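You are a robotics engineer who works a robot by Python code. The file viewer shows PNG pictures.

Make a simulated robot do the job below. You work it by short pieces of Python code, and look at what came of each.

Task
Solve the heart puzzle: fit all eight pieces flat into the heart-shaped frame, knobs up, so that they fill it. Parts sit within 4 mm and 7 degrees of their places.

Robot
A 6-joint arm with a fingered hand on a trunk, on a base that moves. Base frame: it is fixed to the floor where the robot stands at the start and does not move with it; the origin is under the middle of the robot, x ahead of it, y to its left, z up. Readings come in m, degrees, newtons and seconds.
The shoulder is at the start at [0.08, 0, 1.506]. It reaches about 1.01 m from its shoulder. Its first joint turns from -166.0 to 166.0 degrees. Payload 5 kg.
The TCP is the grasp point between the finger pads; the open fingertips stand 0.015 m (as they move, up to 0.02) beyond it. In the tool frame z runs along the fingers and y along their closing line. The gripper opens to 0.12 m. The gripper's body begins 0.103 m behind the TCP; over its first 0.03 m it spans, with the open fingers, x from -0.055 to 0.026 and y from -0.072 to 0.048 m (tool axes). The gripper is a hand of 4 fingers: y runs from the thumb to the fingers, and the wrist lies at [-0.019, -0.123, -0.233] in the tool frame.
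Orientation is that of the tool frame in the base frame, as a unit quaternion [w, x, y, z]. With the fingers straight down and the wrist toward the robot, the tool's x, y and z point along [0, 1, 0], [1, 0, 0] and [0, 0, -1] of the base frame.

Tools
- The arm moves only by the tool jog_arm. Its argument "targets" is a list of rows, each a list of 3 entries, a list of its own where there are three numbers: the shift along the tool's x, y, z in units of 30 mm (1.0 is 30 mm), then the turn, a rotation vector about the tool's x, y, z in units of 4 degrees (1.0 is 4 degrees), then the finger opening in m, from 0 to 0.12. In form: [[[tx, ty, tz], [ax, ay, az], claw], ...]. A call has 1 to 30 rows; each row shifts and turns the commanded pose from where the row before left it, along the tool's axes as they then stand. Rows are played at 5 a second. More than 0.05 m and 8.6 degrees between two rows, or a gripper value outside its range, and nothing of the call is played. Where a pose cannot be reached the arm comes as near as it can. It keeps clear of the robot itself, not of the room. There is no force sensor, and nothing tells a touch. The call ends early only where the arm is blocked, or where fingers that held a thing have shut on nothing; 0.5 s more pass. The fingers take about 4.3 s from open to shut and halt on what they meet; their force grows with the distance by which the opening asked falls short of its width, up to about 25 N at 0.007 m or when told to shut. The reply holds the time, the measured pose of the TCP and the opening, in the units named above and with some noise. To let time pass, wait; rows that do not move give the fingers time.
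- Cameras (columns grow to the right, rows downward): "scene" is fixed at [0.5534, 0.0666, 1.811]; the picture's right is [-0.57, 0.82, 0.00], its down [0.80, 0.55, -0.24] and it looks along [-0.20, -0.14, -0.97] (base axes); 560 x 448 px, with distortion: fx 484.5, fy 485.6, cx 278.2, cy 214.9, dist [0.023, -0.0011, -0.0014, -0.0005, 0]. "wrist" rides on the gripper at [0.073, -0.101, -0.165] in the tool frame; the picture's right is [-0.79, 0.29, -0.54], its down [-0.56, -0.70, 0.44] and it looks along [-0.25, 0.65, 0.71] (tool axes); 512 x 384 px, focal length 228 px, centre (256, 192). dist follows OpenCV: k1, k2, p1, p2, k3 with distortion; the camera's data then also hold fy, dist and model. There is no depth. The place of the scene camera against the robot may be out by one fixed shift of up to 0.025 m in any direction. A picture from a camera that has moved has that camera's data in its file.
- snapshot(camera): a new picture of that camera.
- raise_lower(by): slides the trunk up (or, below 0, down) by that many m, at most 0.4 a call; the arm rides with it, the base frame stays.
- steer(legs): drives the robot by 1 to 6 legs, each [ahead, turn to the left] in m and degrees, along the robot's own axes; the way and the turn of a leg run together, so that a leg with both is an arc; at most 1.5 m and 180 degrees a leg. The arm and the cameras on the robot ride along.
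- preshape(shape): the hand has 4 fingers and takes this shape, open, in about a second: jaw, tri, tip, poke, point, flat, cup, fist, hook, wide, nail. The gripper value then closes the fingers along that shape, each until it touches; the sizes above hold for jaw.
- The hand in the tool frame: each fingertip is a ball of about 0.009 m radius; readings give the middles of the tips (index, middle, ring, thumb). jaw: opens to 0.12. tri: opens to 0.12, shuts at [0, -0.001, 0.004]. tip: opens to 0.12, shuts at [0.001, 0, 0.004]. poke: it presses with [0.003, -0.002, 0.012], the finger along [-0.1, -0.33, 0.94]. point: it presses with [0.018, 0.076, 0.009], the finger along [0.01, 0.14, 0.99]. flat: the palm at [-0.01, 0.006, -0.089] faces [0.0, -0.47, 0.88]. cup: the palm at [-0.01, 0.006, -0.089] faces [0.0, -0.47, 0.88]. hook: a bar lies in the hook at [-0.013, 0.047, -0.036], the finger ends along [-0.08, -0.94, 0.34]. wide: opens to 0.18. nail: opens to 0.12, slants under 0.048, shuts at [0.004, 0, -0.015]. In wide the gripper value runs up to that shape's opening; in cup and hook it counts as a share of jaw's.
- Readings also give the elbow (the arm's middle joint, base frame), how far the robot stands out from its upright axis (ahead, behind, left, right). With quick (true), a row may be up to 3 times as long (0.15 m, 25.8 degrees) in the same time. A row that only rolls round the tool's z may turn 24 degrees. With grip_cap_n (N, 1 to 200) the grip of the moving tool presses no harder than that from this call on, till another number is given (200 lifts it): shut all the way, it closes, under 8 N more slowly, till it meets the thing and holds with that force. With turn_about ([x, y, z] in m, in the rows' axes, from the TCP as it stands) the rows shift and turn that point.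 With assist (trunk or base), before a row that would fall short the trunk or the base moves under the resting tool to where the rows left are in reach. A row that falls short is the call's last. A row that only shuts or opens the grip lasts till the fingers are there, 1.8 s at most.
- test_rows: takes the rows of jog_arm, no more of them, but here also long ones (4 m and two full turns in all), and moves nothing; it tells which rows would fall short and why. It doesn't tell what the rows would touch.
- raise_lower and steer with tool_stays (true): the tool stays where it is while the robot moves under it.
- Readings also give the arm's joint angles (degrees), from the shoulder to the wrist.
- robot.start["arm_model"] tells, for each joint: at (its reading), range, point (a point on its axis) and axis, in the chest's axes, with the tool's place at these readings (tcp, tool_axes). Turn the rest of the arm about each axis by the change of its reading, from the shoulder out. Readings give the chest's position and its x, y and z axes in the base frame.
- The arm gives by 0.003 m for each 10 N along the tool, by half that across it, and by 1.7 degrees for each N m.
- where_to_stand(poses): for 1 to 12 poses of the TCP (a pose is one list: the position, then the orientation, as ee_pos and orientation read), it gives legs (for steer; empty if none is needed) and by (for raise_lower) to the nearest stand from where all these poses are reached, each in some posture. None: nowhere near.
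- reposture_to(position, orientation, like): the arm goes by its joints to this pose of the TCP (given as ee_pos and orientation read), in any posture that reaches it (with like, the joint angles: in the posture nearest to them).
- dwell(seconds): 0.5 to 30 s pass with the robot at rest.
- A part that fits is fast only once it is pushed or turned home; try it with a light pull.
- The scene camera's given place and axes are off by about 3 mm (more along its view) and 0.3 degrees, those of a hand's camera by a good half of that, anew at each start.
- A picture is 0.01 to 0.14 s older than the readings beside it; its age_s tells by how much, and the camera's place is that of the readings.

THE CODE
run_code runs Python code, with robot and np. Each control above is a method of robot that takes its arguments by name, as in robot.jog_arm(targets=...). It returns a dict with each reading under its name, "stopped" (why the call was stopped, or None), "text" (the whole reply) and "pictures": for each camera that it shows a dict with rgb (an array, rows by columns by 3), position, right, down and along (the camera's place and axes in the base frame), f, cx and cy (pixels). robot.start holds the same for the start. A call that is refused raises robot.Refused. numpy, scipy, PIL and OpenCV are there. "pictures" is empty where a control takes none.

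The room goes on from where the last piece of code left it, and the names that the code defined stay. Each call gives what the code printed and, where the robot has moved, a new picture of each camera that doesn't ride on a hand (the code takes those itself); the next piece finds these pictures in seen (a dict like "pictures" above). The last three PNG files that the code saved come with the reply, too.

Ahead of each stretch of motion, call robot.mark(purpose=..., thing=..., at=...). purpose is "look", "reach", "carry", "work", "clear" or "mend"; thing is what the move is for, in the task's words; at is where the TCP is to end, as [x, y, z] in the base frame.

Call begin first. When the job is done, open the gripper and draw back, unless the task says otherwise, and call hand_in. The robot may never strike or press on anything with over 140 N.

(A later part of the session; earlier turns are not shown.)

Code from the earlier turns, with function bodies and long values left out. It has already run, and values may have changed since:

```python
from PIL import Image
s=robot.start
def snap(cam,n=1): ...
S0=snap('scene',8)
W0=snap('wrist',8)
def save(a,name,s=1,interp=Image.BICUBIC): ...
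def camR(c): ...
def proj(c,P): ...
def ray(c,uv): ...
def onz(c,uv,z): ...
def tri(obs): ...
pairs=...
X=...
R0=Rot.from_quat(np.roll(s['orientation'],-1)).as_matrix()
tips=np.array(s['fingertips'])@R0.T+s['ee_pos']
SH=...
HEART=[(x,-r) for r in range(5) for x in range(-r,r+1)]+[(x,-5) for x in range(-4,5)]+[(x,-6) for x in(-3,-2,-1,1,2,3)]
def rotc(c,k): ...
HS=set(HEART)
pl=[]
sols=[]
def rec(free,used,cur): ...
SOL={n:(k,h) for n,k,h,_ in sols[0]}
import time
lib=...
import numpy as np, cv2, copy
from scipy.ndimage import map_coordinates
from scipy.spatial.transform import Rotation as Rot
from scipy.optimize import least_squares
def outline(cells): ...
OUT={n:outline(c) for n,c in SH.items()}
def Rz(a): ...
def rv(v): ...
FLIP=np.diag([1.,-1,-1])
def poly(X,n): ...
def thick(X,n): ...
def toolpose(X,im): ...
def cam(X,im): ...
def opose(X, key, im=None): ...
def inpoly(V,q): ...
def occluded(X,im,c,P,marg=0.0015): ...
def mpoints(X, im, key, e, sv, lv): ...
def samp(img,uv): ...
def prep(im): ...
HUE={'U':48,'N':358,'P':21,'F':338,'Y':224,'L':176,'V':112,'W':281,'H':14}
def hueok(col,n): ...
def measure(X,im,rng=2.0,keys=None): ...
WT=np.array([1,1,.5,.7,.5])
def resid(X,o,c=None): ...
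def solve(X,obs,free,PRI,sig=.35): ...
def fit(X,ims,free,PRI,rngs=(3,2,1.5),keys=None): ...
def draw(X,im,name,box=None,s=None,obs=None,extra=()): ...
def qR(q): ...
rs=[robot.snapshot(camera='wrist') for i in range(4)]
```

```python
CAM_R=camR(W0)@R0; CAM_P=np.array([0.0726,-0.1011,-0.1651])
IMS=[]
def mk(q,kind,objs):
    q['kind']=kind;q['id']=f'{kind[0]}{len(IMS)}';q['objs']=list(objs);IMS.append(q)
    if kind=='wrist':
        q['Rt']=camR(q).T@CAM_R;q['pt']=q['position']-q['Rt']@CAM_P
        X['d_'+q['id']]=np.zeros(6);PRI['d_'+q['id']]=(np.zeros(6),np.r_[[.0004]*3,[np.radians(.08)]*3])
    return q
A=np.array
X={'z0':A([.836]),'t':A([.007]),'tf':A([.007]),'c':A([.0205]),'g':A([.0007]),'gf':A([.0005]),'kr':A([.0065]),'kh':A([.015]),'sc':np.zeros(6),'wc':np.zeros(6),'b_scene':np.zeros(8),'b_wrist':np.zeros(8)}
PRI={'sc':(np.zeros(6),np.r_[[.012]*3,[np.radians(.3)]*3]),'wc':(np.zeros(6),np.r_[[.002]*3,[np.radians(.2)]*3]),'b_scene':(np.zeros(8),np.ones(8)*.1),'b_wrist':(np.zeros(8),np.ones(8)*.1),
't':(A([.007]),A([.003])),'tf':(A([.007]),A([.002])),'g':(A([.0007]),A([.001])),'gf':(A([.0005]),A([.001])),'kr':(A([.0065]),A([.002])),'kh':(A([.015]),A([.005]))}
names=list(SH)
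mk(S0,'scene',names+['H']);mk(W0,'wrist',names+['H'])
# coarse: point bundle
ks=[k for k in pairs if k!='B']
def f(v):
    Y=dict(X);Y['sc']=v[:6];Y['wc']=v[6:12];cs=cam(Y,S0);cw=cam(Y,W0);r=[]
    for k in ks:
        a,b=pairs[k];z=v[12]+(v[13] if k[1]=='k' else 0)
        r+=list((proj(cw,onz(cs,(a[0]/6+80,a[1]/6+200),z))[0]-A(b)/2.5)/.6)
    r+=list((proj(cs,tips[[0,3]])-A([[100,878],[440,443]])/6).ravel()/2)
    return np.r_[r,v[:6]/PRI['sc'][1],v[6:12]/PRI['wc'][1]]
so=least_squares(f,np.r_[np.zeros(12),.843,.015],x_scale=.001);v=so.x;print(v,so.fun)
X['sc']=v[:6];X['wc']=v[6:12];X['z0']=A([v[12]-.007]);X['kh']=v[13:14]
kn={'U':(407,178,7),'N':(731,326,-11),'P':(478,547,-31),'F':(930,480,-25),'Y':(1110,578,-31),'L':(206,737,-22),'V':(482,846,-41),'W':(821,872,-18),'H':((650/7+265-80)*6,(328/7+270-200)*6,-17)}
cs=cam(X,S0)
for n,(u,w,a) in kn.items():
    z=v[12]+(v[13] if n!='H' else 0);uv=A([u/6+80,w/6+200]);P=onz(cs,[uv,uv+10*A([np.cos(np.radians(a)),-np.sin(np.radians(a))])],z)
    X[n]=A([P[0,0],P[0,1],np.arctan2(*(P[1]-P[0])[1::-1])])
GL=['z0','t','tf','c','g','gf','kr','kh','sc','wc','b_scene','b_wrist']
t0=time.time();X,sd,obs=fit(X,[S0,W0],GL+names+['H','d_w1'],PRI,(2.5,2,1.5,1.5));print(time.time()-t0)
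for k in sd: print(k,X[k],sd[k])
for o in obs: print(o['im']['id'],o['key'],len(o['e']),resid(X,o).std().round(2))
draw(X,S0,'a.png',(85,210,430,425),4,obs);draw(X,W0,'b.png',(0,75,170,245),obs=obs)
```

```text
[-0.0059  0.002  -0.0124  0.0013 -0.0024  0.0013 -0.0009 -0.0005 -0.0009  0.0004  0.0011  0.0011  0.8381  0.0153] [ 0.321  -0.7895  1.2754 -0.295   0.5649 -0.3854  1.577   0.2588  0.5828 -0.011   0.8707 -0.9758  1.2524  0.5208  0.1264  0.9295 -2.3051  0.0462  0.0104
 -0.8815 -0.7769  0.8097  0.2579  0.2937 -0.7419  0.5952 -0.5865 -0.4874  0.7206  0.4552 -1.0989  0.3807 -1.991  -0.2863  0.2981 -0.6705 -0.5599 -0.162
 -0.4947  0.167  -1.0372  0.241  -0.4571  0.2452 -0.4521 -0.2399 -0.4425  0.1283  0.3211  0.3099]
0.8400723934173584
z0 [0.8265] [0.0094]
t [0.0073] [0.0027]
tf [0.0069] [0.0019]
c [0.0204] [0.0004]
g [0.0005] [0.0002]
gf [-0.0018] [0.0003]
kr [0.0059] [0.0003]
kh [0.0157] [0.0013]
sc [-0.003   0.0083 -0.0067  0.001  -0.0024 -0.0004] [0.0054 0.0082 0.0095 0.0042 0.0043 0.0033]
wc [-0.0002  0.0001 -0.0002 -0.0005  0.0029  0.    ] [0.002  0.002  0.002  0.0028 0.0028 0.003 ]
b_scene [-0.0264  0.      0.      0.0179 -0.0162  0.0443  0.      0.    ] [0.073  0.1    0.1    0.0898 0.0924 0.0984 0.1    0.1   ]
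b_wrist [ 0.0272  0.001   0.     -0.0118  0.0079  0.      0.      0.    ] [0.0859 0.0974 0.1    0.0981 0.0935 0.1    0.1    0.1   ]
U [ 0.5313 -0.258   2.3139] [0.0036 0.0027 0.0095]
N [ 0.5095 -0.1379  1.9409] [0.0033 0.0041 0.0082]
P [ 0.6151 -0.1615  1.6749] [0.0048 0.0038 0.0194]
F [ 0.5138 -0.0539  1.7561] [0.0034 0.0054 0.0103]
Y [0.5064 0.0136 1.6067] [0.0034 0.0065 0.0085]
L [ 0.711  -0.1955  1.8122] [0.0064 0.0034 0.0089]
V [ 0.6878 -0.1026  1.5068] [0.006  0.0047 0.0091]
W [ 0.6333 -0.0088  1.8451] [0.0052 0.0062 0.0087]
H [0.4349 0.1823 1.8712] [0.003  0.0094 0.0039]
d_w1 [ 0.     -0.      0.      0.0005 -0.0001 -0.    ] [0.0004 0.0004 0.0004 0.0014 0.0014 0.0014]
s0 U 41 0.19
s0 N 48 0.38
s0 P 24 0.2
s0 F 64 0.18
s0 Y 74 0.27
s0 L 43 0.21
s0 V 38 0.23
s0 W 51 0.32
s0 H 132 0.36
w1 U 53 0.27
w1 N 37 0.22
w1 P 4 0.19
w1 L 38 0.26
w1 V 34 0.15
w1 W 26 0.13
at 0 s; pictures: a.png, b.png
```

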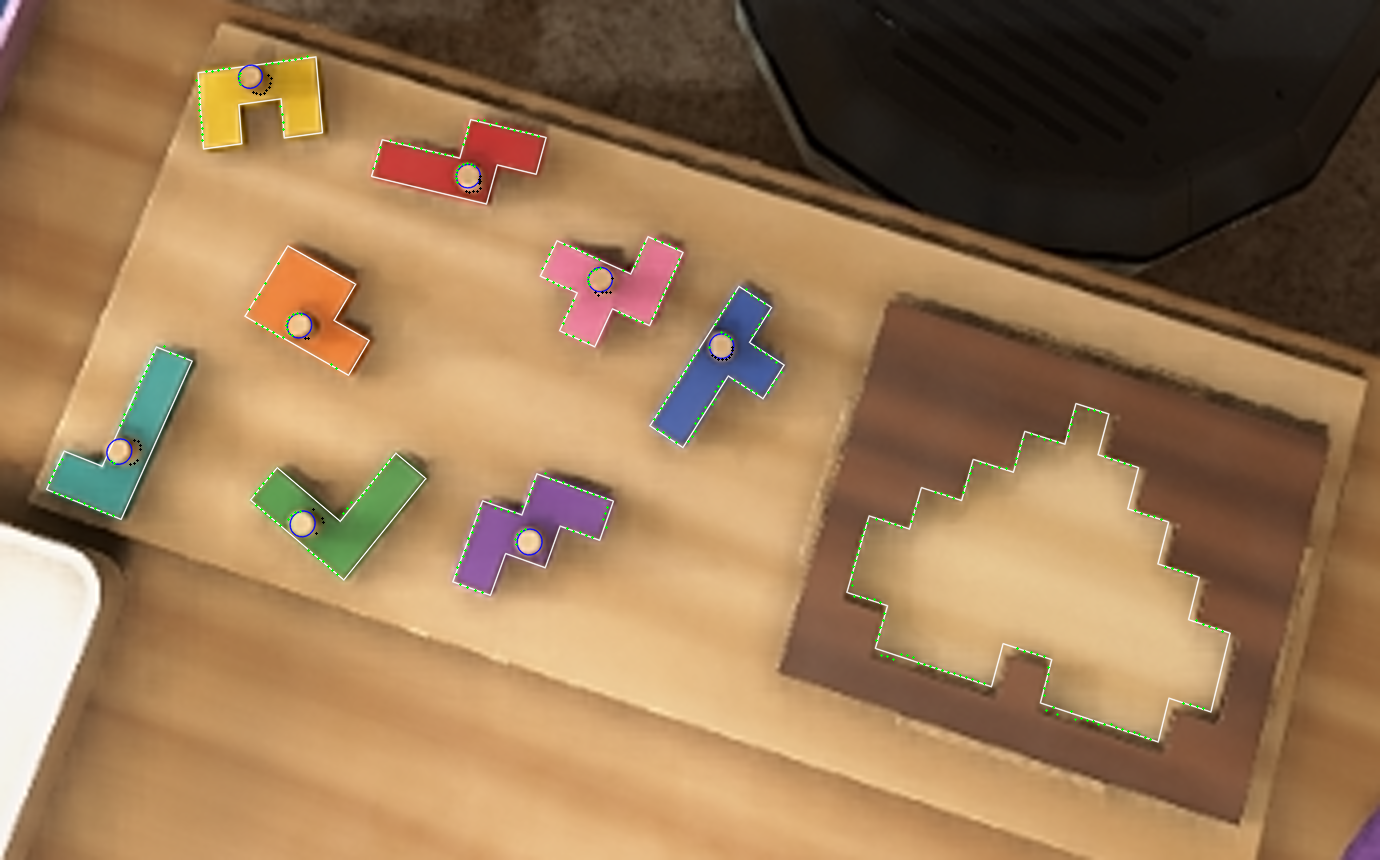

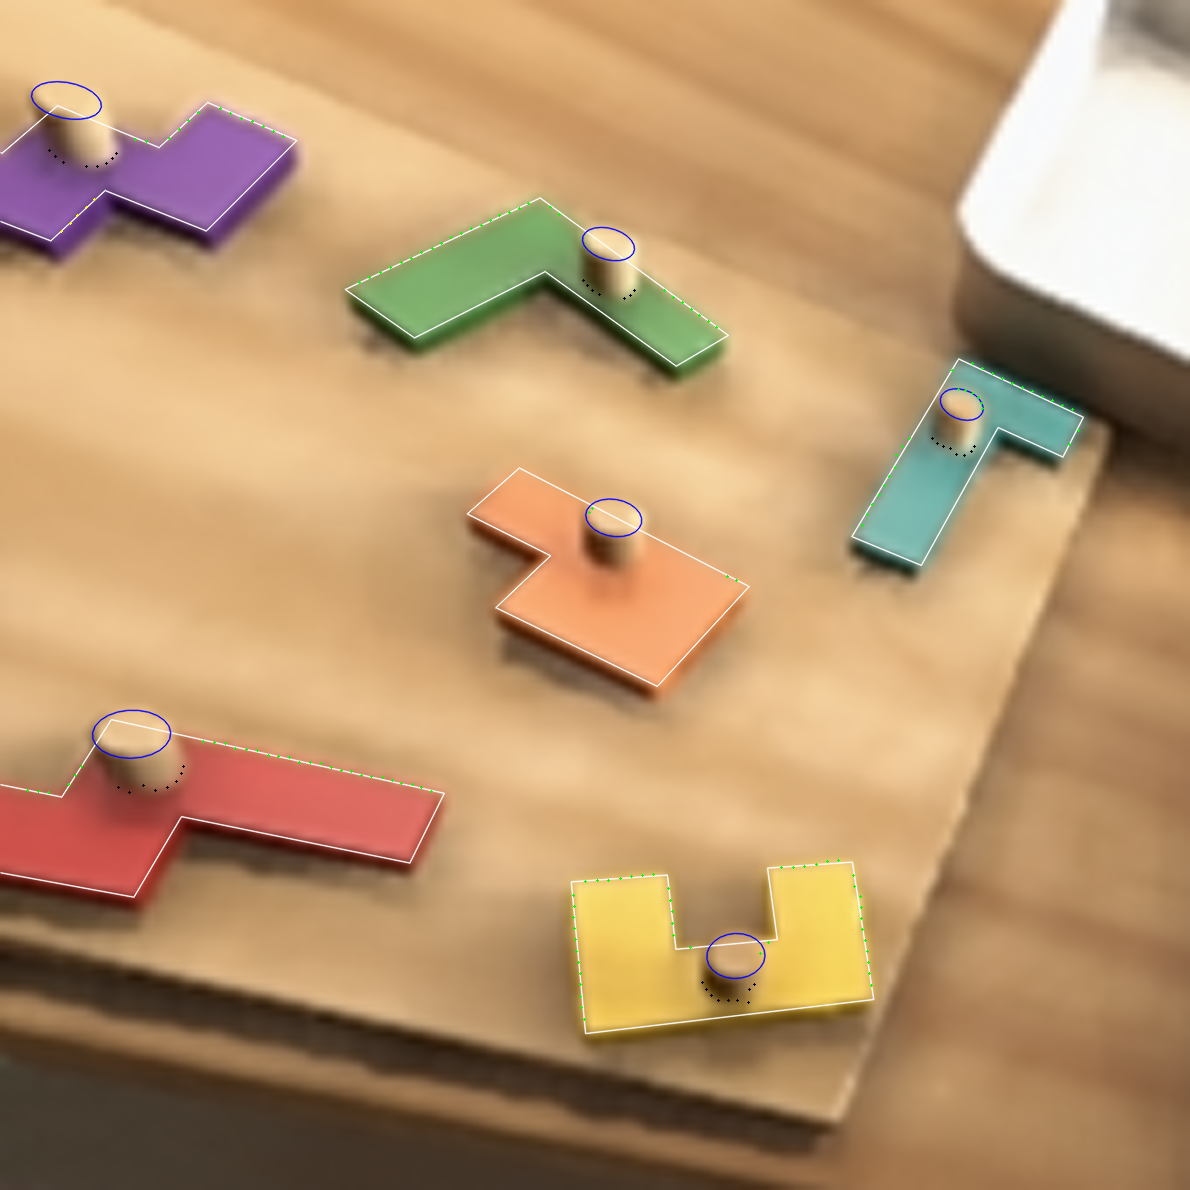

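```python
AM=s['arm_model'];CH=A([0,0,1.505])
RD=A([[0,1,0],[1,0,0],[0,0,-1.]])
def Rtool(psi): return Rz(np.radians(psi))@RD
JI=[0,1,3,4,5,6]
def fk(q,ch=CH):
    R=np.eye(3);p=np.zeros(3);pts=[]
    for a,i in zip(q,JI):
        ax=A(AM['axis'][i]);ax=ax/np.linalg.norm(ax);pt=A(AM['point'][i]);Ri=rv(ax*np.radians(a-AM['at'][i]))
        pts.append(R@pt+p+ch);p=p+R@(pt-Ri@pt);R=R@Ri
    return R@A(AM['tool_axes']).T,R@A(AM['tcp'])+p+ch,pts
LO=A([AM['range'][i][0] for i in JI]);HI=A([AM['range'][i][1] for i in JI]);Q0=A(AM['at'])[JI]
def ik(R,p,q0,ch=CH):
    def f(q):
        r,t,_=fk(q,ch);return np.r_[t-p,.3*Rot.from_matrix(r@R.T).as_rotvec()]
    so=least_squares(f,np.clip(q0,LO+.01,HI-.01),bounds=(LO,HI));return so.x,np.linalg.norm(so.fun)
def target(X,n):
    k,h=SOL[n];H=X['H'];return np.r_[H[:2]+Rz(H[2])[:2,:2]@A(h)*X['c'][0],H[2]+k*np.pi/2]
wrap=lambda a:(a+180)%360-180
for n in names: print(n,X[n][:2],target(X,n)[:2],wrap(np.degrees(target(X,n)[2]-X[n][2])).round(1))
for dz in(0,-.15,-.3):
  print('trunk',dz);ch=CH+[0,0,dz]
  for nm,xy in [('U',X['U'][:2]),('L',X['L'][:2]),('Y',X['Y'][:2]),('tU',target(X,'U')[:2]),('tL',target(X,'L')[:2]),('tW',target(X,'W')[:2])]:
    res=[]
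    for sg in(-1,1):
        q=Q0.copy()
        for w in np.linspace(0,1,8): q,e=ik(Rtool(0),A(s['ee_pos'])*(1-w)+w*np.r_[xy,.86],q,ch)
        q00=q.copy();last=None
        for psi in range(0,181,5):
            q2,e=ik(Rtool(sg*psi),np.r_[xy,.86],q,ch)
            if e>1e-3:break
            q=q2;last=sg*psi
        res.append((last,q.round(0)))
    print(nm,q00.round(0),res)
```

```text
U [ 0.5313 -0.258 ] [0.5505 0.1541] 154.6
N [ 0.5095 -0.1379] [0.4739 0.1944] 86.0
P [ 0.6151 -0.1615] [0.5143 0.271 ] -78.8
F [ 0.5138 -0.0539] [0.5055 0.1615] -173.4
Y [0.5064 0.0136] [0.5263 0.232 ] -164.8
L [ 0.711  -0.1955] [0.5008 0.2454] -176.6
V [ 0.6878 -0.1026] [0.5639 0.1796] 20.9
W [ 0.6333 -0.0088] [0.4484 0.2079] 91.5
trunk 0
U [ 40.   7.  87.  25. -67. -45.] [(-180, array([  23.,   45.,   25.,  -14., -105.,  158.])), (105, array([  37.,   47.,   22.,   22.,  -98., -144.]))]
L [ 23.  26.  59.  17. -52. -29.] [(-95, array([  7.,  48.,  18., -40., -71., 103.])), (40, array([ 28.,  45.,  26.,  39., -61., -84.]))]
Y [  1. -11. 106.   1. -59.  -1.] [(-115, array([ -16.,   14.,   78.,  -30., -115.,  124.])), (130, array([   7.,   22.,   67.,   27., -115., -132.]))]
tU [-21.  -1.  97. -14. -61.  24.] [(-150, array([ -22.,   41.,   33.,   -5., -111.,  172.])), (180, array([ -16.,   43.,   29.,   10., -108., -164.]))]
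tL [-37.  -1.  97. -23. -67.  41.] [(-135, array([ -35.,   38.,   39.,   -7., -113.,  169.])), (180, array([ -26.,   38.,   38.,   16., -110., -153.]))]
tW [-38. -10. 106. -23. -67.  41.] [(-85, array([ -44.,   13.,   79.,  -31., -114.,  122.])), (155, array([ -20.,   20.,   69.,   28., -115., -130.]))]
trunk -0.15
U [ 40.  11. 108.  23. -89. -34.] [(-115, array([  16.,   21.,   94.,  -41., -115.,   82.])), (60, array([  43.,   27.,   83.,   40., -114.,  -87.]))]
L [ 23.  27.  83.  14. -76. -22.] [(-130, array([   7.,   60.,   22.,  -31., -102.,  122.])), (75, array([  27.,   57.,   28.,   36.,  -93., -103.]))]
Y [  1.  -6. 128.   1. -85.  -1.] [(-70, array([ -18.,    5.,  116.,  -41., -113.,   69.])), (80, array([  15.,   12.,  107.,   41., -115.,  -75.]))]
tU [-21.   3. 118. -13. -86.  18.] [(-60, array([ -33.,   15.,  102.,  -41., -113.,   75.])), (105, array([  -4.,   23.,   90.,   41., -114.,  -84.]))]
tL [-37.   3. 118. -21. -90.  31.] [(-50, array([ -45.,   15.,  102.,  -41., -114.,   76.])), (115, array([ -16.,   21.,   93.,   41., -114.,  -82.]))]
tW [-37.  -5. 127. -21. -91.  31.] [(-45, array([ -46.,    5.,  115.,  -41., -115.,   71.])), (105, array([ -13.,   11.,  108.,   41., -114.,  -73.]))]
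trunk -0.3
U [  40.   23.  120.   25. -111.  -25.] [(-70, array([  21.,   22.,  122.,  -30., -114.,   29.])), (15, array([  42.,   26.,  115.,   34., -114.,  -36.]))]
L [ 23.  36.  95.  14. -96. -17.] [(-95, array([   7.,   45.,   76.,  -41., -114.,   68.])), (100, array([  25.,   73.,   19.,   32., -112., -118.]))]
Y [   1.   10.  142.    1. -115.   -1.] [(-5, array([  -1.,   10.,  142.,   -4., -115.,    3.])), (10, array([   5.,   11.,  141.,   10., -115.,   -8.]))]
tU [ -21.   17.  130.  -14. -112.   12.] [(-15, array([ -26.,   18.,  128.,  -26., -114.,   23.])), (55, array([  -6.,   22.,  122.,   30., -114.,  -29.]))]
tL [ -37.   17.  130.  -24. -114.   21.] [(0, array([ -37.,   17.,  130.,  -24., -114.,   21.])), (65, array([ -18.,   21.,  124.,   29., -115.,  -28.]))]
tW [ -38.    9.  141.  -24. -115.   20.] [(None, array([ -38.,    9.,  141.,  -24., -115.,   20.])), (None, array([ -38.,    9.,  141.,  -24., -115.,   20.]))]
at 0 s; pictures: none, as the robot has not moved
```

```python
cs=cam(X,S0);cw=cam(X,W0)
for nm,a,b in [('white c1',(108,352),(346,265)),('white c2',(17,323),(543,362)),('pink c1',(93,197),(445,615)),('pink c2',(48,307),(495,384))]:
    print(nm,tri([(cs,a),(cw,A(b)/2.5)]))
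CMD={'p':A([0.4754,-0.4182,1.1166]),'R':RD.copy()}
LOG=[]
def rows_for(poses):
    p,R=CMD['p'],CMD['R'];rows=[]
    for p2,R2,g in poses:
        rows.append([[float(x) for x in R.T@(p2-p)/.03],[float(x) for x in np.degrees(Rot.from_matrix(R.T@R2).as_rotvec())/4],float(g)]);p,R=p2,R2
    return rows
def play(poses,**kw):
    global LAST
    r=robot.jog_arm(targets=rows_for(poses),**kw);LAST=r
    CMD['p'],CMD['R'],CMD['g']=poses[-1][0].copy(),poses[-1][1].copy(),poses[-1][2]
    LOG.append((dict(CMD),{k:v for k,v in r.items() if k!='pictures'}))
    print('t',r['clock'],'stopped',r['stopped'],'pos',r['ee_pos'],'err mm',((A(r['ee_pos'])-CMD['p'])*1e3).round(1),'deg',np.degrees(Rot.from_matrix(qR(r['orientation'])@CMD['R'].T).as_rotvec()).round(2),'gap',r['finger_gap'],'\n tips',r['fingertips'],'q',r['joint angles'])
    if r['stopped']: print(r['text'])
    return r
def yawtilt(R):
    y=R[:,1];psi=np.degrees(np.arctan2(y[1],y[0]));return psi,Rot.from_matrix(Rtool(psi).T@R).as_rotvec()
def ease(u,a=.25):
    u=np.clip(u,0,1);v=1/(1-a)
    return np.where(u<a,v*u*u/(2*a),np.where(u>1-a,1-v*(1-u)**2/(2*a),v*(u-a/2)))
def line(p1,R1,g,n,dpsi=None):
    p0=CMD['p'];a0,t0=yawtilt(CMD['R']);a1,t1=yawtilt(R1);d=wrap(a1-a0) if dpsi is None else dpsi+wrap(a1-a0-dpsi)
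    return [(p0+(p1-p0)*w,Rtool(a0+d*w)@rv(t0+(t1-t0)*w),g) for w in ease(np.arange(1,n+1)/n)]
def check(poses):
    r=robot.test_rows(targets=rows_for(poses));print(r['text'])
zt=X['z0'][0]+X['t'][0]
check(line(np.r_[X['U'][:2],zt+.06],Rtool(-65),.035,20))
```

```text
white c1 (array([ 0.7537, -0.1649,  0.8752]), [np.float64(0.0006453972747182293), np.float64(0.0006453972747182814)])
white c2 (array([ 0.8138, -0.3448,  0.8611]), [np.float64(0.0014674350512921572), np.float64(0.0014674350512921428)])
pink c1 (array([ 0.5423, -0.3935,  0.8458]), [np.float64(0.001018779290211641), np.float64(0.00101877929021172)])
pink c2 (array([ 0.7605, -0.3203,  0.8507]), [np.float64(0.0008087670923823196), np.float64(0.0008087670923824662)])
every row is in reach
fingertips at the last pose, as now bent (base frame): [[0.567, -0.317, 0.89], [0.548, -0.327, 0.889], [0.528, -0.336, 0.894], [0.502, -0.196, 0.892]]
at 0 s; pictures: scene
```

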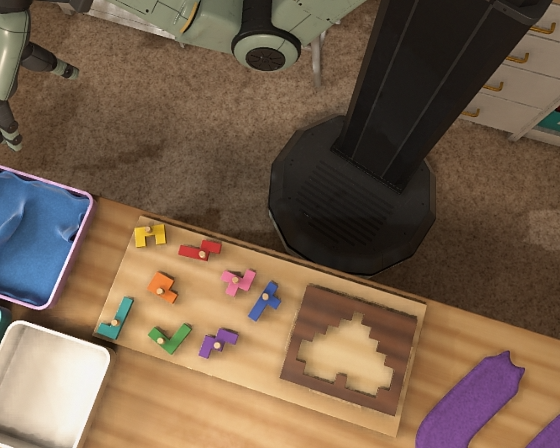

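```python
robot.mark(purpose='reach',thing='yellow puzzle piece (its knob)',at=[float(X['U'][0]),float(X['U'][1]),float(zt+.016)])
r=robot.preshape(shape='tri');print(r['text'])
ph=np.r_[X['U'][:2],zt+.06]
r=play(line(CMD['p']+(ph-CMD['p'])*.65,Rtool(-42),.05,10))
W1=mk(snap('wrist',4),'wrist',names+['H']);S1=snap('scene',4)
print(W1['pt'],np.degrees(Rot.from_matrix(W1['Rt']@CMD['R'].T).as_rotvec()))
draw(X,W1,'a.png',s=3)
```

```text
clock: 0.9
ee_pos: [0.4755, -0.4177, 1.1166]
orientation: [0.0, 0.707, 0.707, -0.001]
finger_gap: 0.1185
shape: tri
fingertips: [[0.0106, 0.0682, 0.0041], [-0.0108, 0.0684, 0.0046], [-0.0329, -0.0086, -0.0634], [0.0003, -0.0707, 0.0028]]
joint angles: [58.1, 28.4, 0.0, 100.7, 31.9, -104.9, -43.0]
elbow: [0.2001, -0.1901, 1.1661]
trunk travel left (down, up): [-0.785, 0.055]
robot x, y, heading: [0.0004, -0.0019, 0.0]
stands out: [0.567, 0.296, 0.338, 0.493]
chest position: [-0.0001, -0.0009, 1.5049]
chest axes: [[1.0, 0.0, 0.0], [0.0, 1.0, 0.0002], [0.0, -0.0002, 1.0]]
t 3.4 stopped None pos [0.512, -0.3137, 0.9716] err mm [ 0.3  0.4 -0.2] deg [ 0.15 -0.06  0.05] gap 0.0496 
 tips [[0.0109, 0.0334, 0.0044], [-0.012, 0.034, 0.0049], [-0.0325, -0.0081, -0.0651], [0.0004, -0.0359, 0.0034]] q [37.1, 6.2, 0.0, 107.3, -2.8, -76.7, 4.5]
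[ 0.5131 -0.3146  0.9723] [0.1803 0.016  0.1643]
at 3 s; pictures: scene, a.png
```

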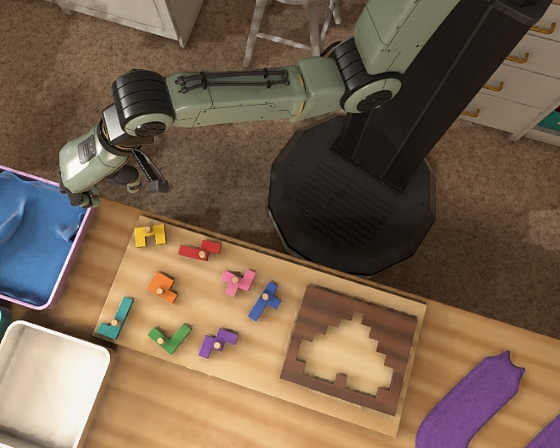

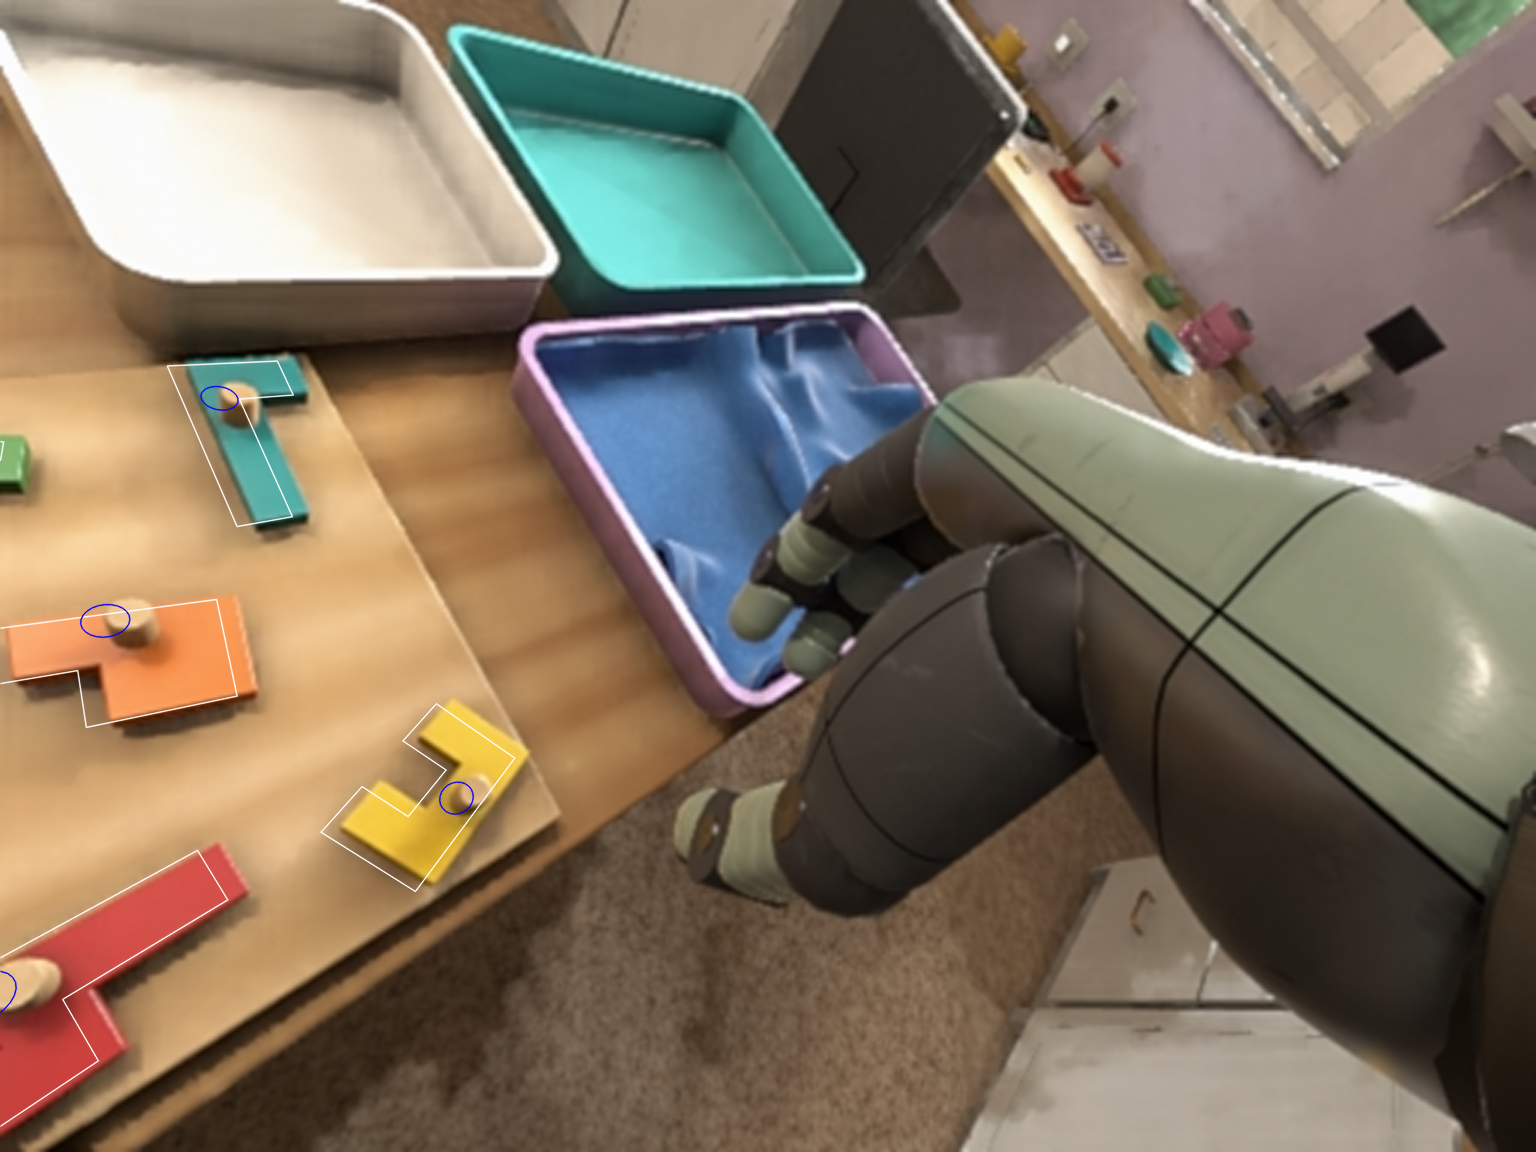

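```python
lib=lib.replace("def solve(X,obs,free,PRI,sig=.35):","def solve(X,obs,free,PRI,sig=.35,rb=.45):").replace("(r/.45)","(r/rb)").replace("X,sd=solve(X,obs,free,PRI)","X,sd=solve(X,obs,free,PRI,rb=max(.45,.3*r))")
exec(lib)
q=snap('wrist',4);print(q['position'],W1['position'],q['along'],W1['along'],np.abs(q['rgb']-W1['rgb']).mean(), LAST['pictures'].keys())
for _,r in [(0,s)]+LOG:
    R,p,_=fk(A(r['joint angles'])[JI],np.zeros(3));Cx=A(r['chest axes']).T;print(Cx@p+r['chest position'],r['ee_pos'],r['chest position'],r['chest axes'],r['robot x, y, heading'])
def dk(ims): return ['d_'+i['id'] for i in ims if i['kind']=='wrist']
PRI['gf']=(A([.0005]),A([.0003]))
X,sd,obs=fit(X,IMS,GL+names+['H']+dk(IMS),PRI,(10,7,4,2.5,2,1.5,1.5))
def rep(sd,obs,keys=None):
    for k in keys or sd:
        print(k,X[k],sd[k])
    print(' '.join(f"{o['im']['id']}:{o['key']}:{len(o['e'])}:{np.sqrt((resid(X,o)**2).mean()):.2f}" for o in obs))
rep(sd,obs)
draw(X,W1,'a.png',(0,100,290,384),obs=obs)
```

```text
[ 0.4862 -0.1936  1.1378] [ 0.4862 -0.1936  1.1378] [ 0.3184 -0.6209 -0.7163] [ 0.3184 -0.6209 -0.7163] 7.064215 dict_keys([])
[ 0.4753 -0.4192  1.1164] [0.4756, -0.4177, 1.1165] [0.0, -0.0009, 1.5049] [[1.0, 0.0, -0.0001], [0.0, 1.0, 0.0002], [0.0001, -0.0002, 1.0]] [0.0004, -0.0019, 0.0]
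[ 0.511  -0.3145  0.9713] [0.512, -0.3137, 0.9716] [-0.0002, -0.0008, 1.5049] [[1.0, 0.0, 0.0], [0.0, 1.0, 0.0001], [0.0, -0.0001, 1.0]] [0.0004, -0.0019, 0.0]
z0 [0.8344] [0.0039]
t [0.0093] [0.0026]
tf [0.006] [0.0019]
c [0.0199] [0.0001]
g [0.0004] [0.0001]
gf [-0.0008] [0.0002]
kr [0.0059] [0.0002]
kh [0.0154] [0.0008]
sc [-0.0058 -0.0083 -0.018   0.0035 -0.0009 -0.0013] [0.0042 0.0044 0.0043 0.0041 0.0041 0.003 ]
wc [-0.0027 -0.0007 -0.0005  0.     -0.0008  0.002 ] [0.0012 0.0015 0.002  0.0022 0.0022 0.0028]
b_scene [-0.0051  0.      0.      0.0144 -0.0337  0.2619  0.      0.    ] [0.0601 0.1    0.1    0.0863 0.0912 0.089  0.1    0.1   ]
b_wrist [ 0.0192  0.076   0.     -0.0015  0.0005  0.      0.      0.    ] [0.0799 0.0799 0.1    0.0966 0.0918 0.1    0.1    0.1   ]
U [ 0.5273 -0.2645  2.3163] [0.0011 0.0012 0.005 ]
N [ 0.506  -0.1473  1.942 ] [0.0013 0.0016 0.005 ]
P [ 0.6091 -0.1705  1.6691] [0.0011 0.0015 0.0052]
F [ 0.5102 -0.0653  1.7583] [0.0014 0.002  0.0107]
Y [0.5031 0.001  1.6124] [0.0016 0.0023 0.0082]
L [ 0.7028 -0.2036  1.8046] [0.0013 0.0014 0.0057]
V [ 0.6802 -0.113   1.5084] [0.0013 0.0017 0.0079]
W [ 0.6271 -0.0212  1.8361] [0.0014 0.0021 0.0075]
H [0.4335 0.1666 1.8701] [0.002  0.0032 0.0038]
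d_w1 [ 0.0001 -0.0001  0.0001  0.0007 -0.0008  0.0003] [0.0004 0.0004 0.0004 0.0013 0.0013 0.0012]
d_w2 [-0.0001  0.0001 -0.0001  0.      0.001  -0.0005] [0.0004 0.0004 0.0004 0.0014 0.0013 0.0012]
s0:U:41:0.21 s0:N:46:0.42 s0:P:24:0.22 s0:F:53:0.20 s0:Y:75:0.25 s0:L:42:0.23 s0:V:39:0.24 s0:W:52:0.28 s0:H:136:0.43 w1:U:53:0.28 w1:N:37:0.25 w1:L:36:0.34 w1:V:46:0.17 w1:W:45:0.14 w2:U:110:0.19 w2:N:68:0.28 w2:P:92:0.17 w2:L:84:0.39 w2:V:4:0.19
at 3 s; pictures: a.png
```

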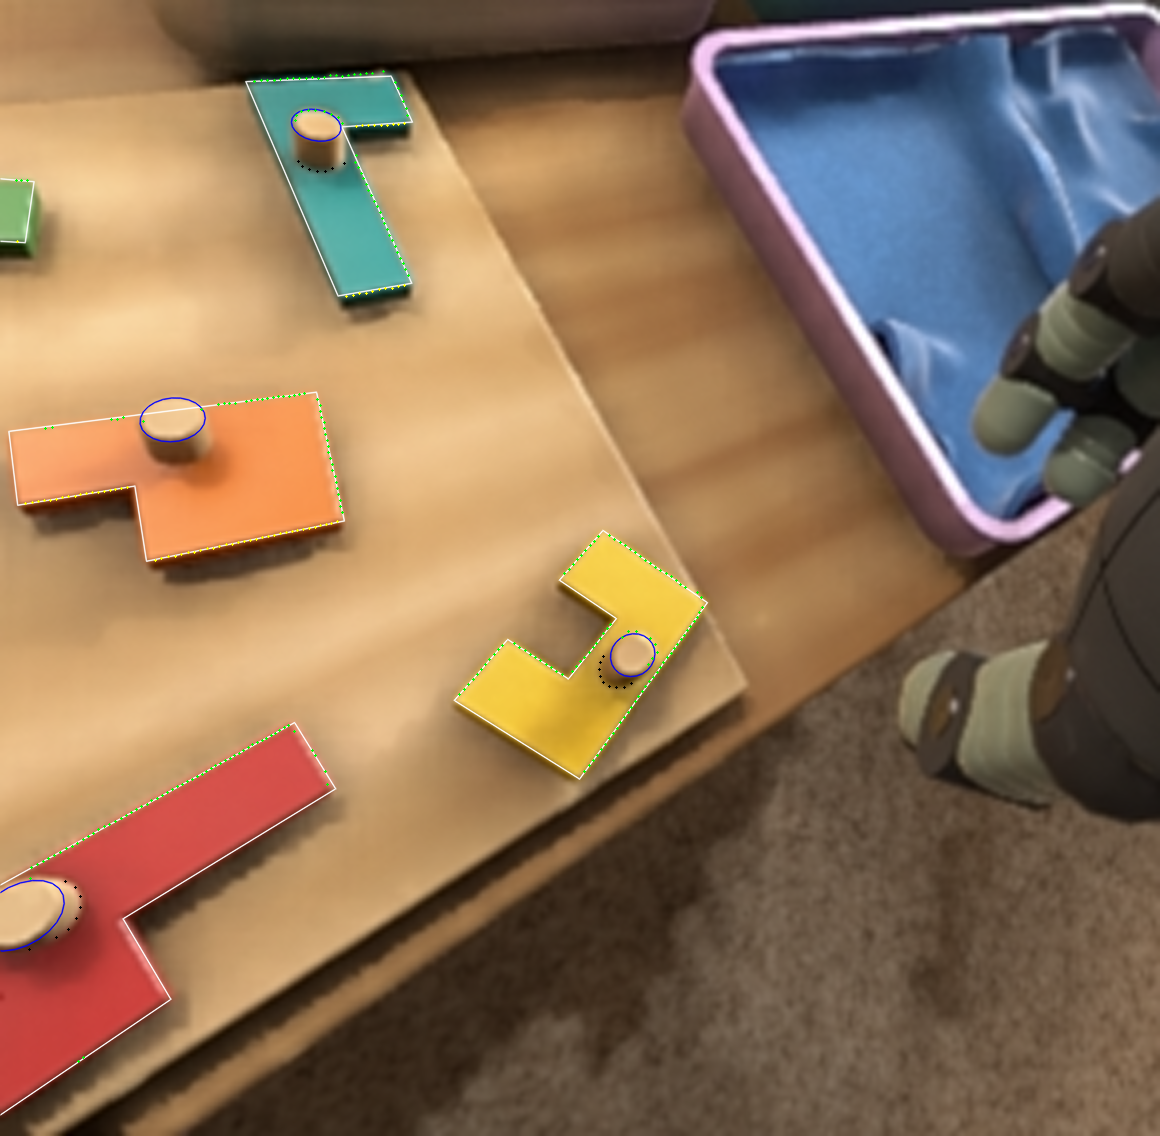

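```python
print(q['rgb'].mean(),W1['rgb'].mean())
W1['tips']=A(LAST['fingertips']);W1['cmd']=dict(CMD);W1['rd']=LOG[-1][1];W0['tips']=A(s['fingertips']);W0['cmd']={'p':A([0.4754,-0.4182,1.1166]),'R':RD.copy()};W0['rd']=s
def wpic(objs,n=4):
    q=mk(snap('wrist',n),'wrist',objs);q['tips']=A(LAST['fingertips']);q['cmd']=dict(CMD);q['rd']=LOG[-1][1]
    PRI['d_'+q['id']]=(np.zeros(6),np.r_[[.0006]*3,[np.radians(.1)]*3])
    print(q['id'],'cam-derived tool - cmd',((q['pt']-CMD['p'])*1e3).round(2),np.degrees(Rot.from_matrix(q['Rt']@CMD['R'].T).as_rotvec()).round(2))
    return q
zt=X['z0'][0]+X['t'][0];print(zt)
r=play(line(np.r_[X['U'][:2],zt+.052],Rtool(-65),.032,7))
W2=wpic(names+['H'])
X,sd,obs=fit(X,IMS,GL+names+['H']+dk(IMS),PRI,(6,4,2.5,2,1.5,1.5));rep(sd,obs)
def drawtips(im,name,box,s_):
    a=np.array(Image.open(name));c=cam(X,im);R,p=toolpose(X,im)
    for t in im['tips'][[0,1,3]]:
        P=R@t+p;d=P-c['position'];d/=np.linalg.norm(d);e1=np.cross(d,[0,0,1]);e1/=np.linalg.norm(e1);e2=np.cross(d,e1);an=np.linspace(0,6.283,40)[:,None]
        u=proj(c,P+.009*(e1*np.cos(an)+e2*np.sin(an)));cv2.polylines(a,[((u-box[:2])*s_).astype(np.int32)],True,(255,0,0),1)
    Image.fromarray(a).save(name)
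draw(X,W2,'a.png',s=3,obs=obs);box=(170,170,330,330);draw(X,W2,'b.png',box,8,obs);drawtips(W2,'b.png',box,8)
```

```text
121.1894 114.125275
0.8436946982272419
t 5.2 stopped None pos [0.5265, -0.2652, 0.8964] err mm [-0.8 -0.7  0.7] deg [ 0.05 -0.22  0.07] gap 0.0332 
 tips [[0.0125, 0.0246, 0.0049], [-0.0124, 0.0251, 0.0046], [-0.0325, -0.0081, -0.0651], [-0.0002, -0.0259, 0.0024]] q [23.3, 4.3, 0.0, 96.6, -24.7, -72.9, 43.1]
w3 cam-derived tool - cmd [ 0.18 -1.39  0.15] [-0.04 -0.07  0.11]
z0 [0.8332] [0.0035]
t [0.0103] [0.0026]
tf [0.0056] [0.0019]
c [0.0199] [0.0001]
g [0.0006] [0.0001]
gf [-0.0009] [0.0002]
kr [0.0059] [0.0001]
kh [0.0154] [0.0005]
sc [-0.0059 -0.0075 -0.0193  0.0037 -0.0005 -0.0009] [0.0041 0.0042 0.0039 0.004  0.004  0.003 ]
wc [-0.0014 -0.0009 -0.0005  0.0004 -0.0016  0.0013] [0.001  0.0013 0.002  0.0018 0.0017 0.0028]
b_scene [-0.0152  0.      0.     -0.0028 -0.0157  0.2754  0.      0.    ] [0.0537 0.1    0.1    0.085  0.0913 0.0888 0.1    0.1   ]
b_wrist [ 0.1163  0.1077  0.      0.0041 -0.0011  0.      0.      0.    ] [0.0667 0.0738 0.1    0.0951 0.0904 0.1    0.1    0.1   ]
U [ 0.5272 -0.2634  2.3182] [0.0009 0.0009 0.0042]
N [ 0.5056 -0.1456  1.9459] [0.0011 0.0013 0.0049]
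P [ 0.6087 -0.1693  1.6743] [0.0009 0.0011 0.0038]
F [ 0.5099 -0.0642  1.7574] [0.0012 0.0016 0.0109]
Y [0.5027 0.0018 1.6024] [0.0014 0.0019 0.0085]
L [ 0.7023 -0.2021  1.8105] [0.001  0.0011 0.0036]
V [ 0.6799 -0.1119  1.5072] [0.0011 0.0014 0.0072]
W [ 0.6267 -0.0202  1.8406] [0.0012 0.0017 0.0077]
H [0.4328 0.1676 1.8708] [0.0019 0.0026 0.0037]
d_w1 [ 0.0003 -0.      0.0002  0.0009 -0.001  -0.    ] [0.0004 0.0004 0.0004 0.0012 0.0013 0.0011]
d_w2 [-0.0006  0.0002 -0.0002  0.0001  0.0019  0.0002] [0.0003 0.0003 0.0003 0.0013 0.0012 0.001 ]
d_w3 [ 0.0008 -0.0003  0.0001 -0.0005 -0.0007 -0.0004] [0.0005 0.0005 0.0005 0.0016 0.0014 0.0011]
s0:U:40:0.23 s0:N:42:0.28 s0:P:24:0.21 s0:F:52:0.20 s0:Y:73:0.27 s0:L:42:0.22 s0:V:38:0.24 s0:W:47:0.28 s0:H:136:0.42 w1:U:53:0.31 w1:N:36:0.25 w1:P:11:0.16 w1:L:46:0.35 w1:V:56:0.16 w1:W:45:0.12 w2:U:110:0.22 w2:N:60:0.29 w2:P:91:0.15 w2:L:85:0.40 w2:V:10:0.17 w3:U:100:0.28 w3:N:28:0.42 w3:P:102:0.18 w3:L:179:0.32
at 5 s; pictures: scene, a.png, b.png
```

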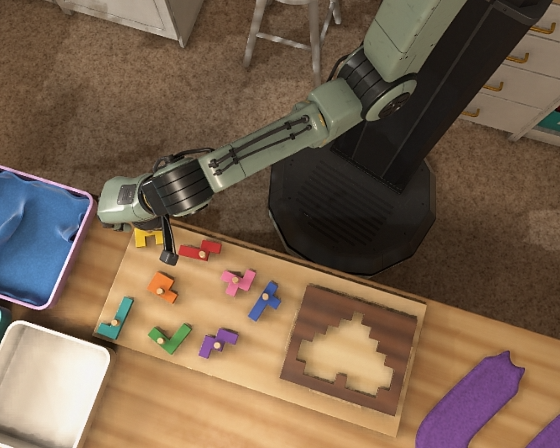

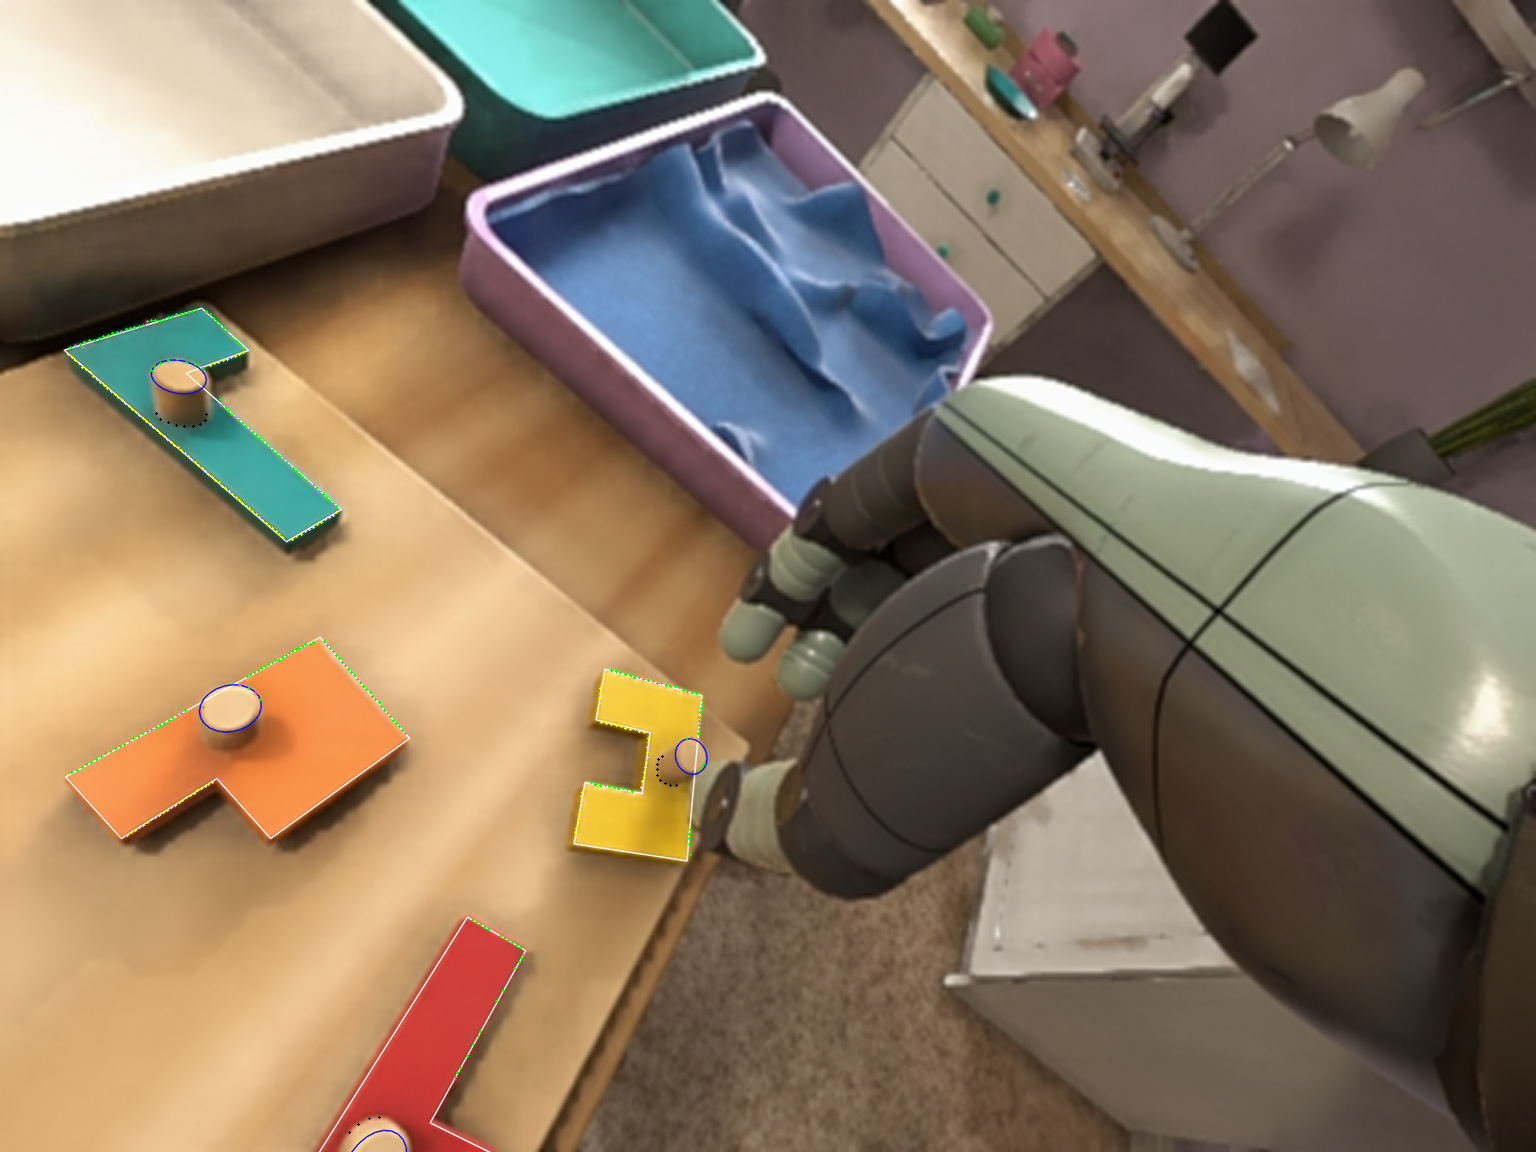

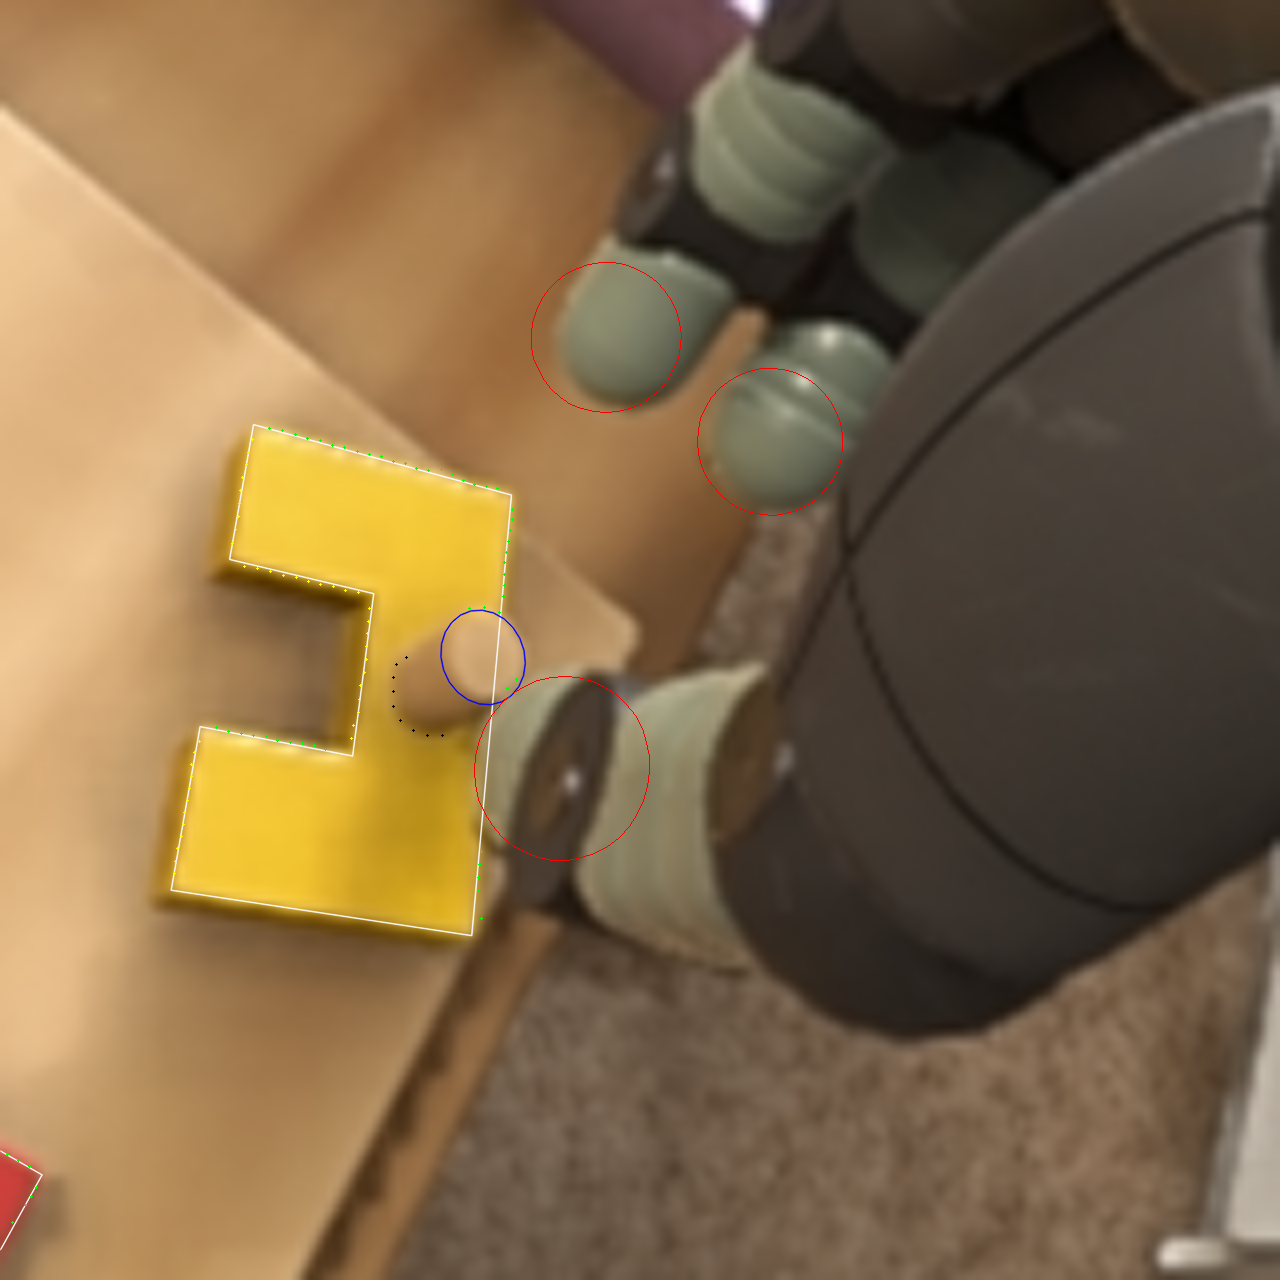

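```python
zt=X['z0'][0]+X['t'][0]
X['t']=A([.0062]);X['z0']=A([zt-.0062]);PRI['t']=(A([.0062]),A([.0007]))
KOFF=A([0,.0022,0])
R1=Rtool(-65);pg=np.r_[X['U'][:2],zt+.0155]-R1@KOFF
off=toolpose(X,W2)[1]-CMD['p'];print(off)
r=play(line(pg-off,R1,.022,5))
W3=wpic(names+['H'])
X,sd,obs=fit(X,IMS,GL+names+['H']+dk(IMS),PRI,(2.5,2,1.5));rep(sd,obs,['z0','t','c','g','kh','kr','wc','U']+dk(IMS))
R,p=toolpose(X,W3);print('knob base in tool',R.T@(opose(X,'U')[1]-p))
box=(190,190,310,310);draw(X,W3,'b.png',box,10,obs);drawtips(W3,'b.png',box,10)
save(W2['rgb'][90:300,0:150],'a.png',6)
```

```text
[ 0.001  -0.0017  0.0003]
t 6.8 stopped None pos [0.5256, -0.2612, 0.8592] err mm [ 0.3 -1.5  0.5] deg [ 0.16 -0.2   0.07] gap 0.021 
 tips [[0.0113, 0.0195, 0.0052], [-0.0107, 0.0206, 0.005], [-0.0325, -0.0081, -0.0651], [0.0002, -0.021, 0.0038]] q [22.8, 3.6, 0.0, 91.3, -25.7, -67.7, 46.2]
w4 cam-derived tool - cmd [ 0.4  -0.37  1.55] [ 0.08 -0.21  0.27]
z0 [0.8367] [0.0024]
t [0.0064] [0.0007]
c [0.0199] [0.0001]
g [0.0006] [0.0001]
kh [0.0153] [0.0004]
kr [0.0059] [0.0001]
wc [-0.0009 -0.0007 -0.0004  0.0006 -0.003   0.0016] [0.001  0.0012 0.002  0.0017 0.0016 0.0028]
U [ 0.5274 -0.2633  2.3183] [0.0009 0.0008 0.0045]
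d_w1 [ 0.0003 -0.      0.0002  0.0013 -0.0013  0.0005] [0.0004 0.0004 0.0004 0.0012 0.0013 0.0011]
d_w2 [-0.0007  0.0003 -0.0002  0.0004  0.0015  0.0006] [0.0003 0.0003 0.0003 0.0013 0.0012 0.001 ]
d_w3 [ 0.0006  0.      0.0002  0.0004 -0.0011 -0.0009] [0.0004 0.0004 0.0004 0.0016 0.0013 0.001 ]
d_w4 [ 0.0002 -0.0005 -0.0001 -0.001   0.0025 -0.0012] [0.0004 0.0004 0.0004 0.0015 0.0012 0.001 ]
s0:U:39:0.22 s0:N:42:0.35 s0:P:24:0.20 s0:F:64:0.21 s0:Y:73:0.28 s0:L:42:0.23 s0:V:42:0.23 s0:W:51:0.31 s0:H:137:0.44 w1:U:53:0.32 w1:N:34:0.27 w1:P:4:0.22 w1:L:38:0.38 w1:V:34:0.17 w1:W:21:0.20 w2:U:108:0.23 w2:N:63:0.30 w2:P:41:0.21 w2:L:72:0.40 w2:V:4:0.09 w3:U:59:0.38 w3:N:35:0.37 w3:P:79:0.21 w3:L:167:0.29 w4:U:56:0.27 w4:N:53:0.34 w4:P:83:0.18 w4:L:193:0.34
knob base in tool [0.0001 0.0031 0.0171]
at 7 s; pictures: scene, b.png, a.png
```

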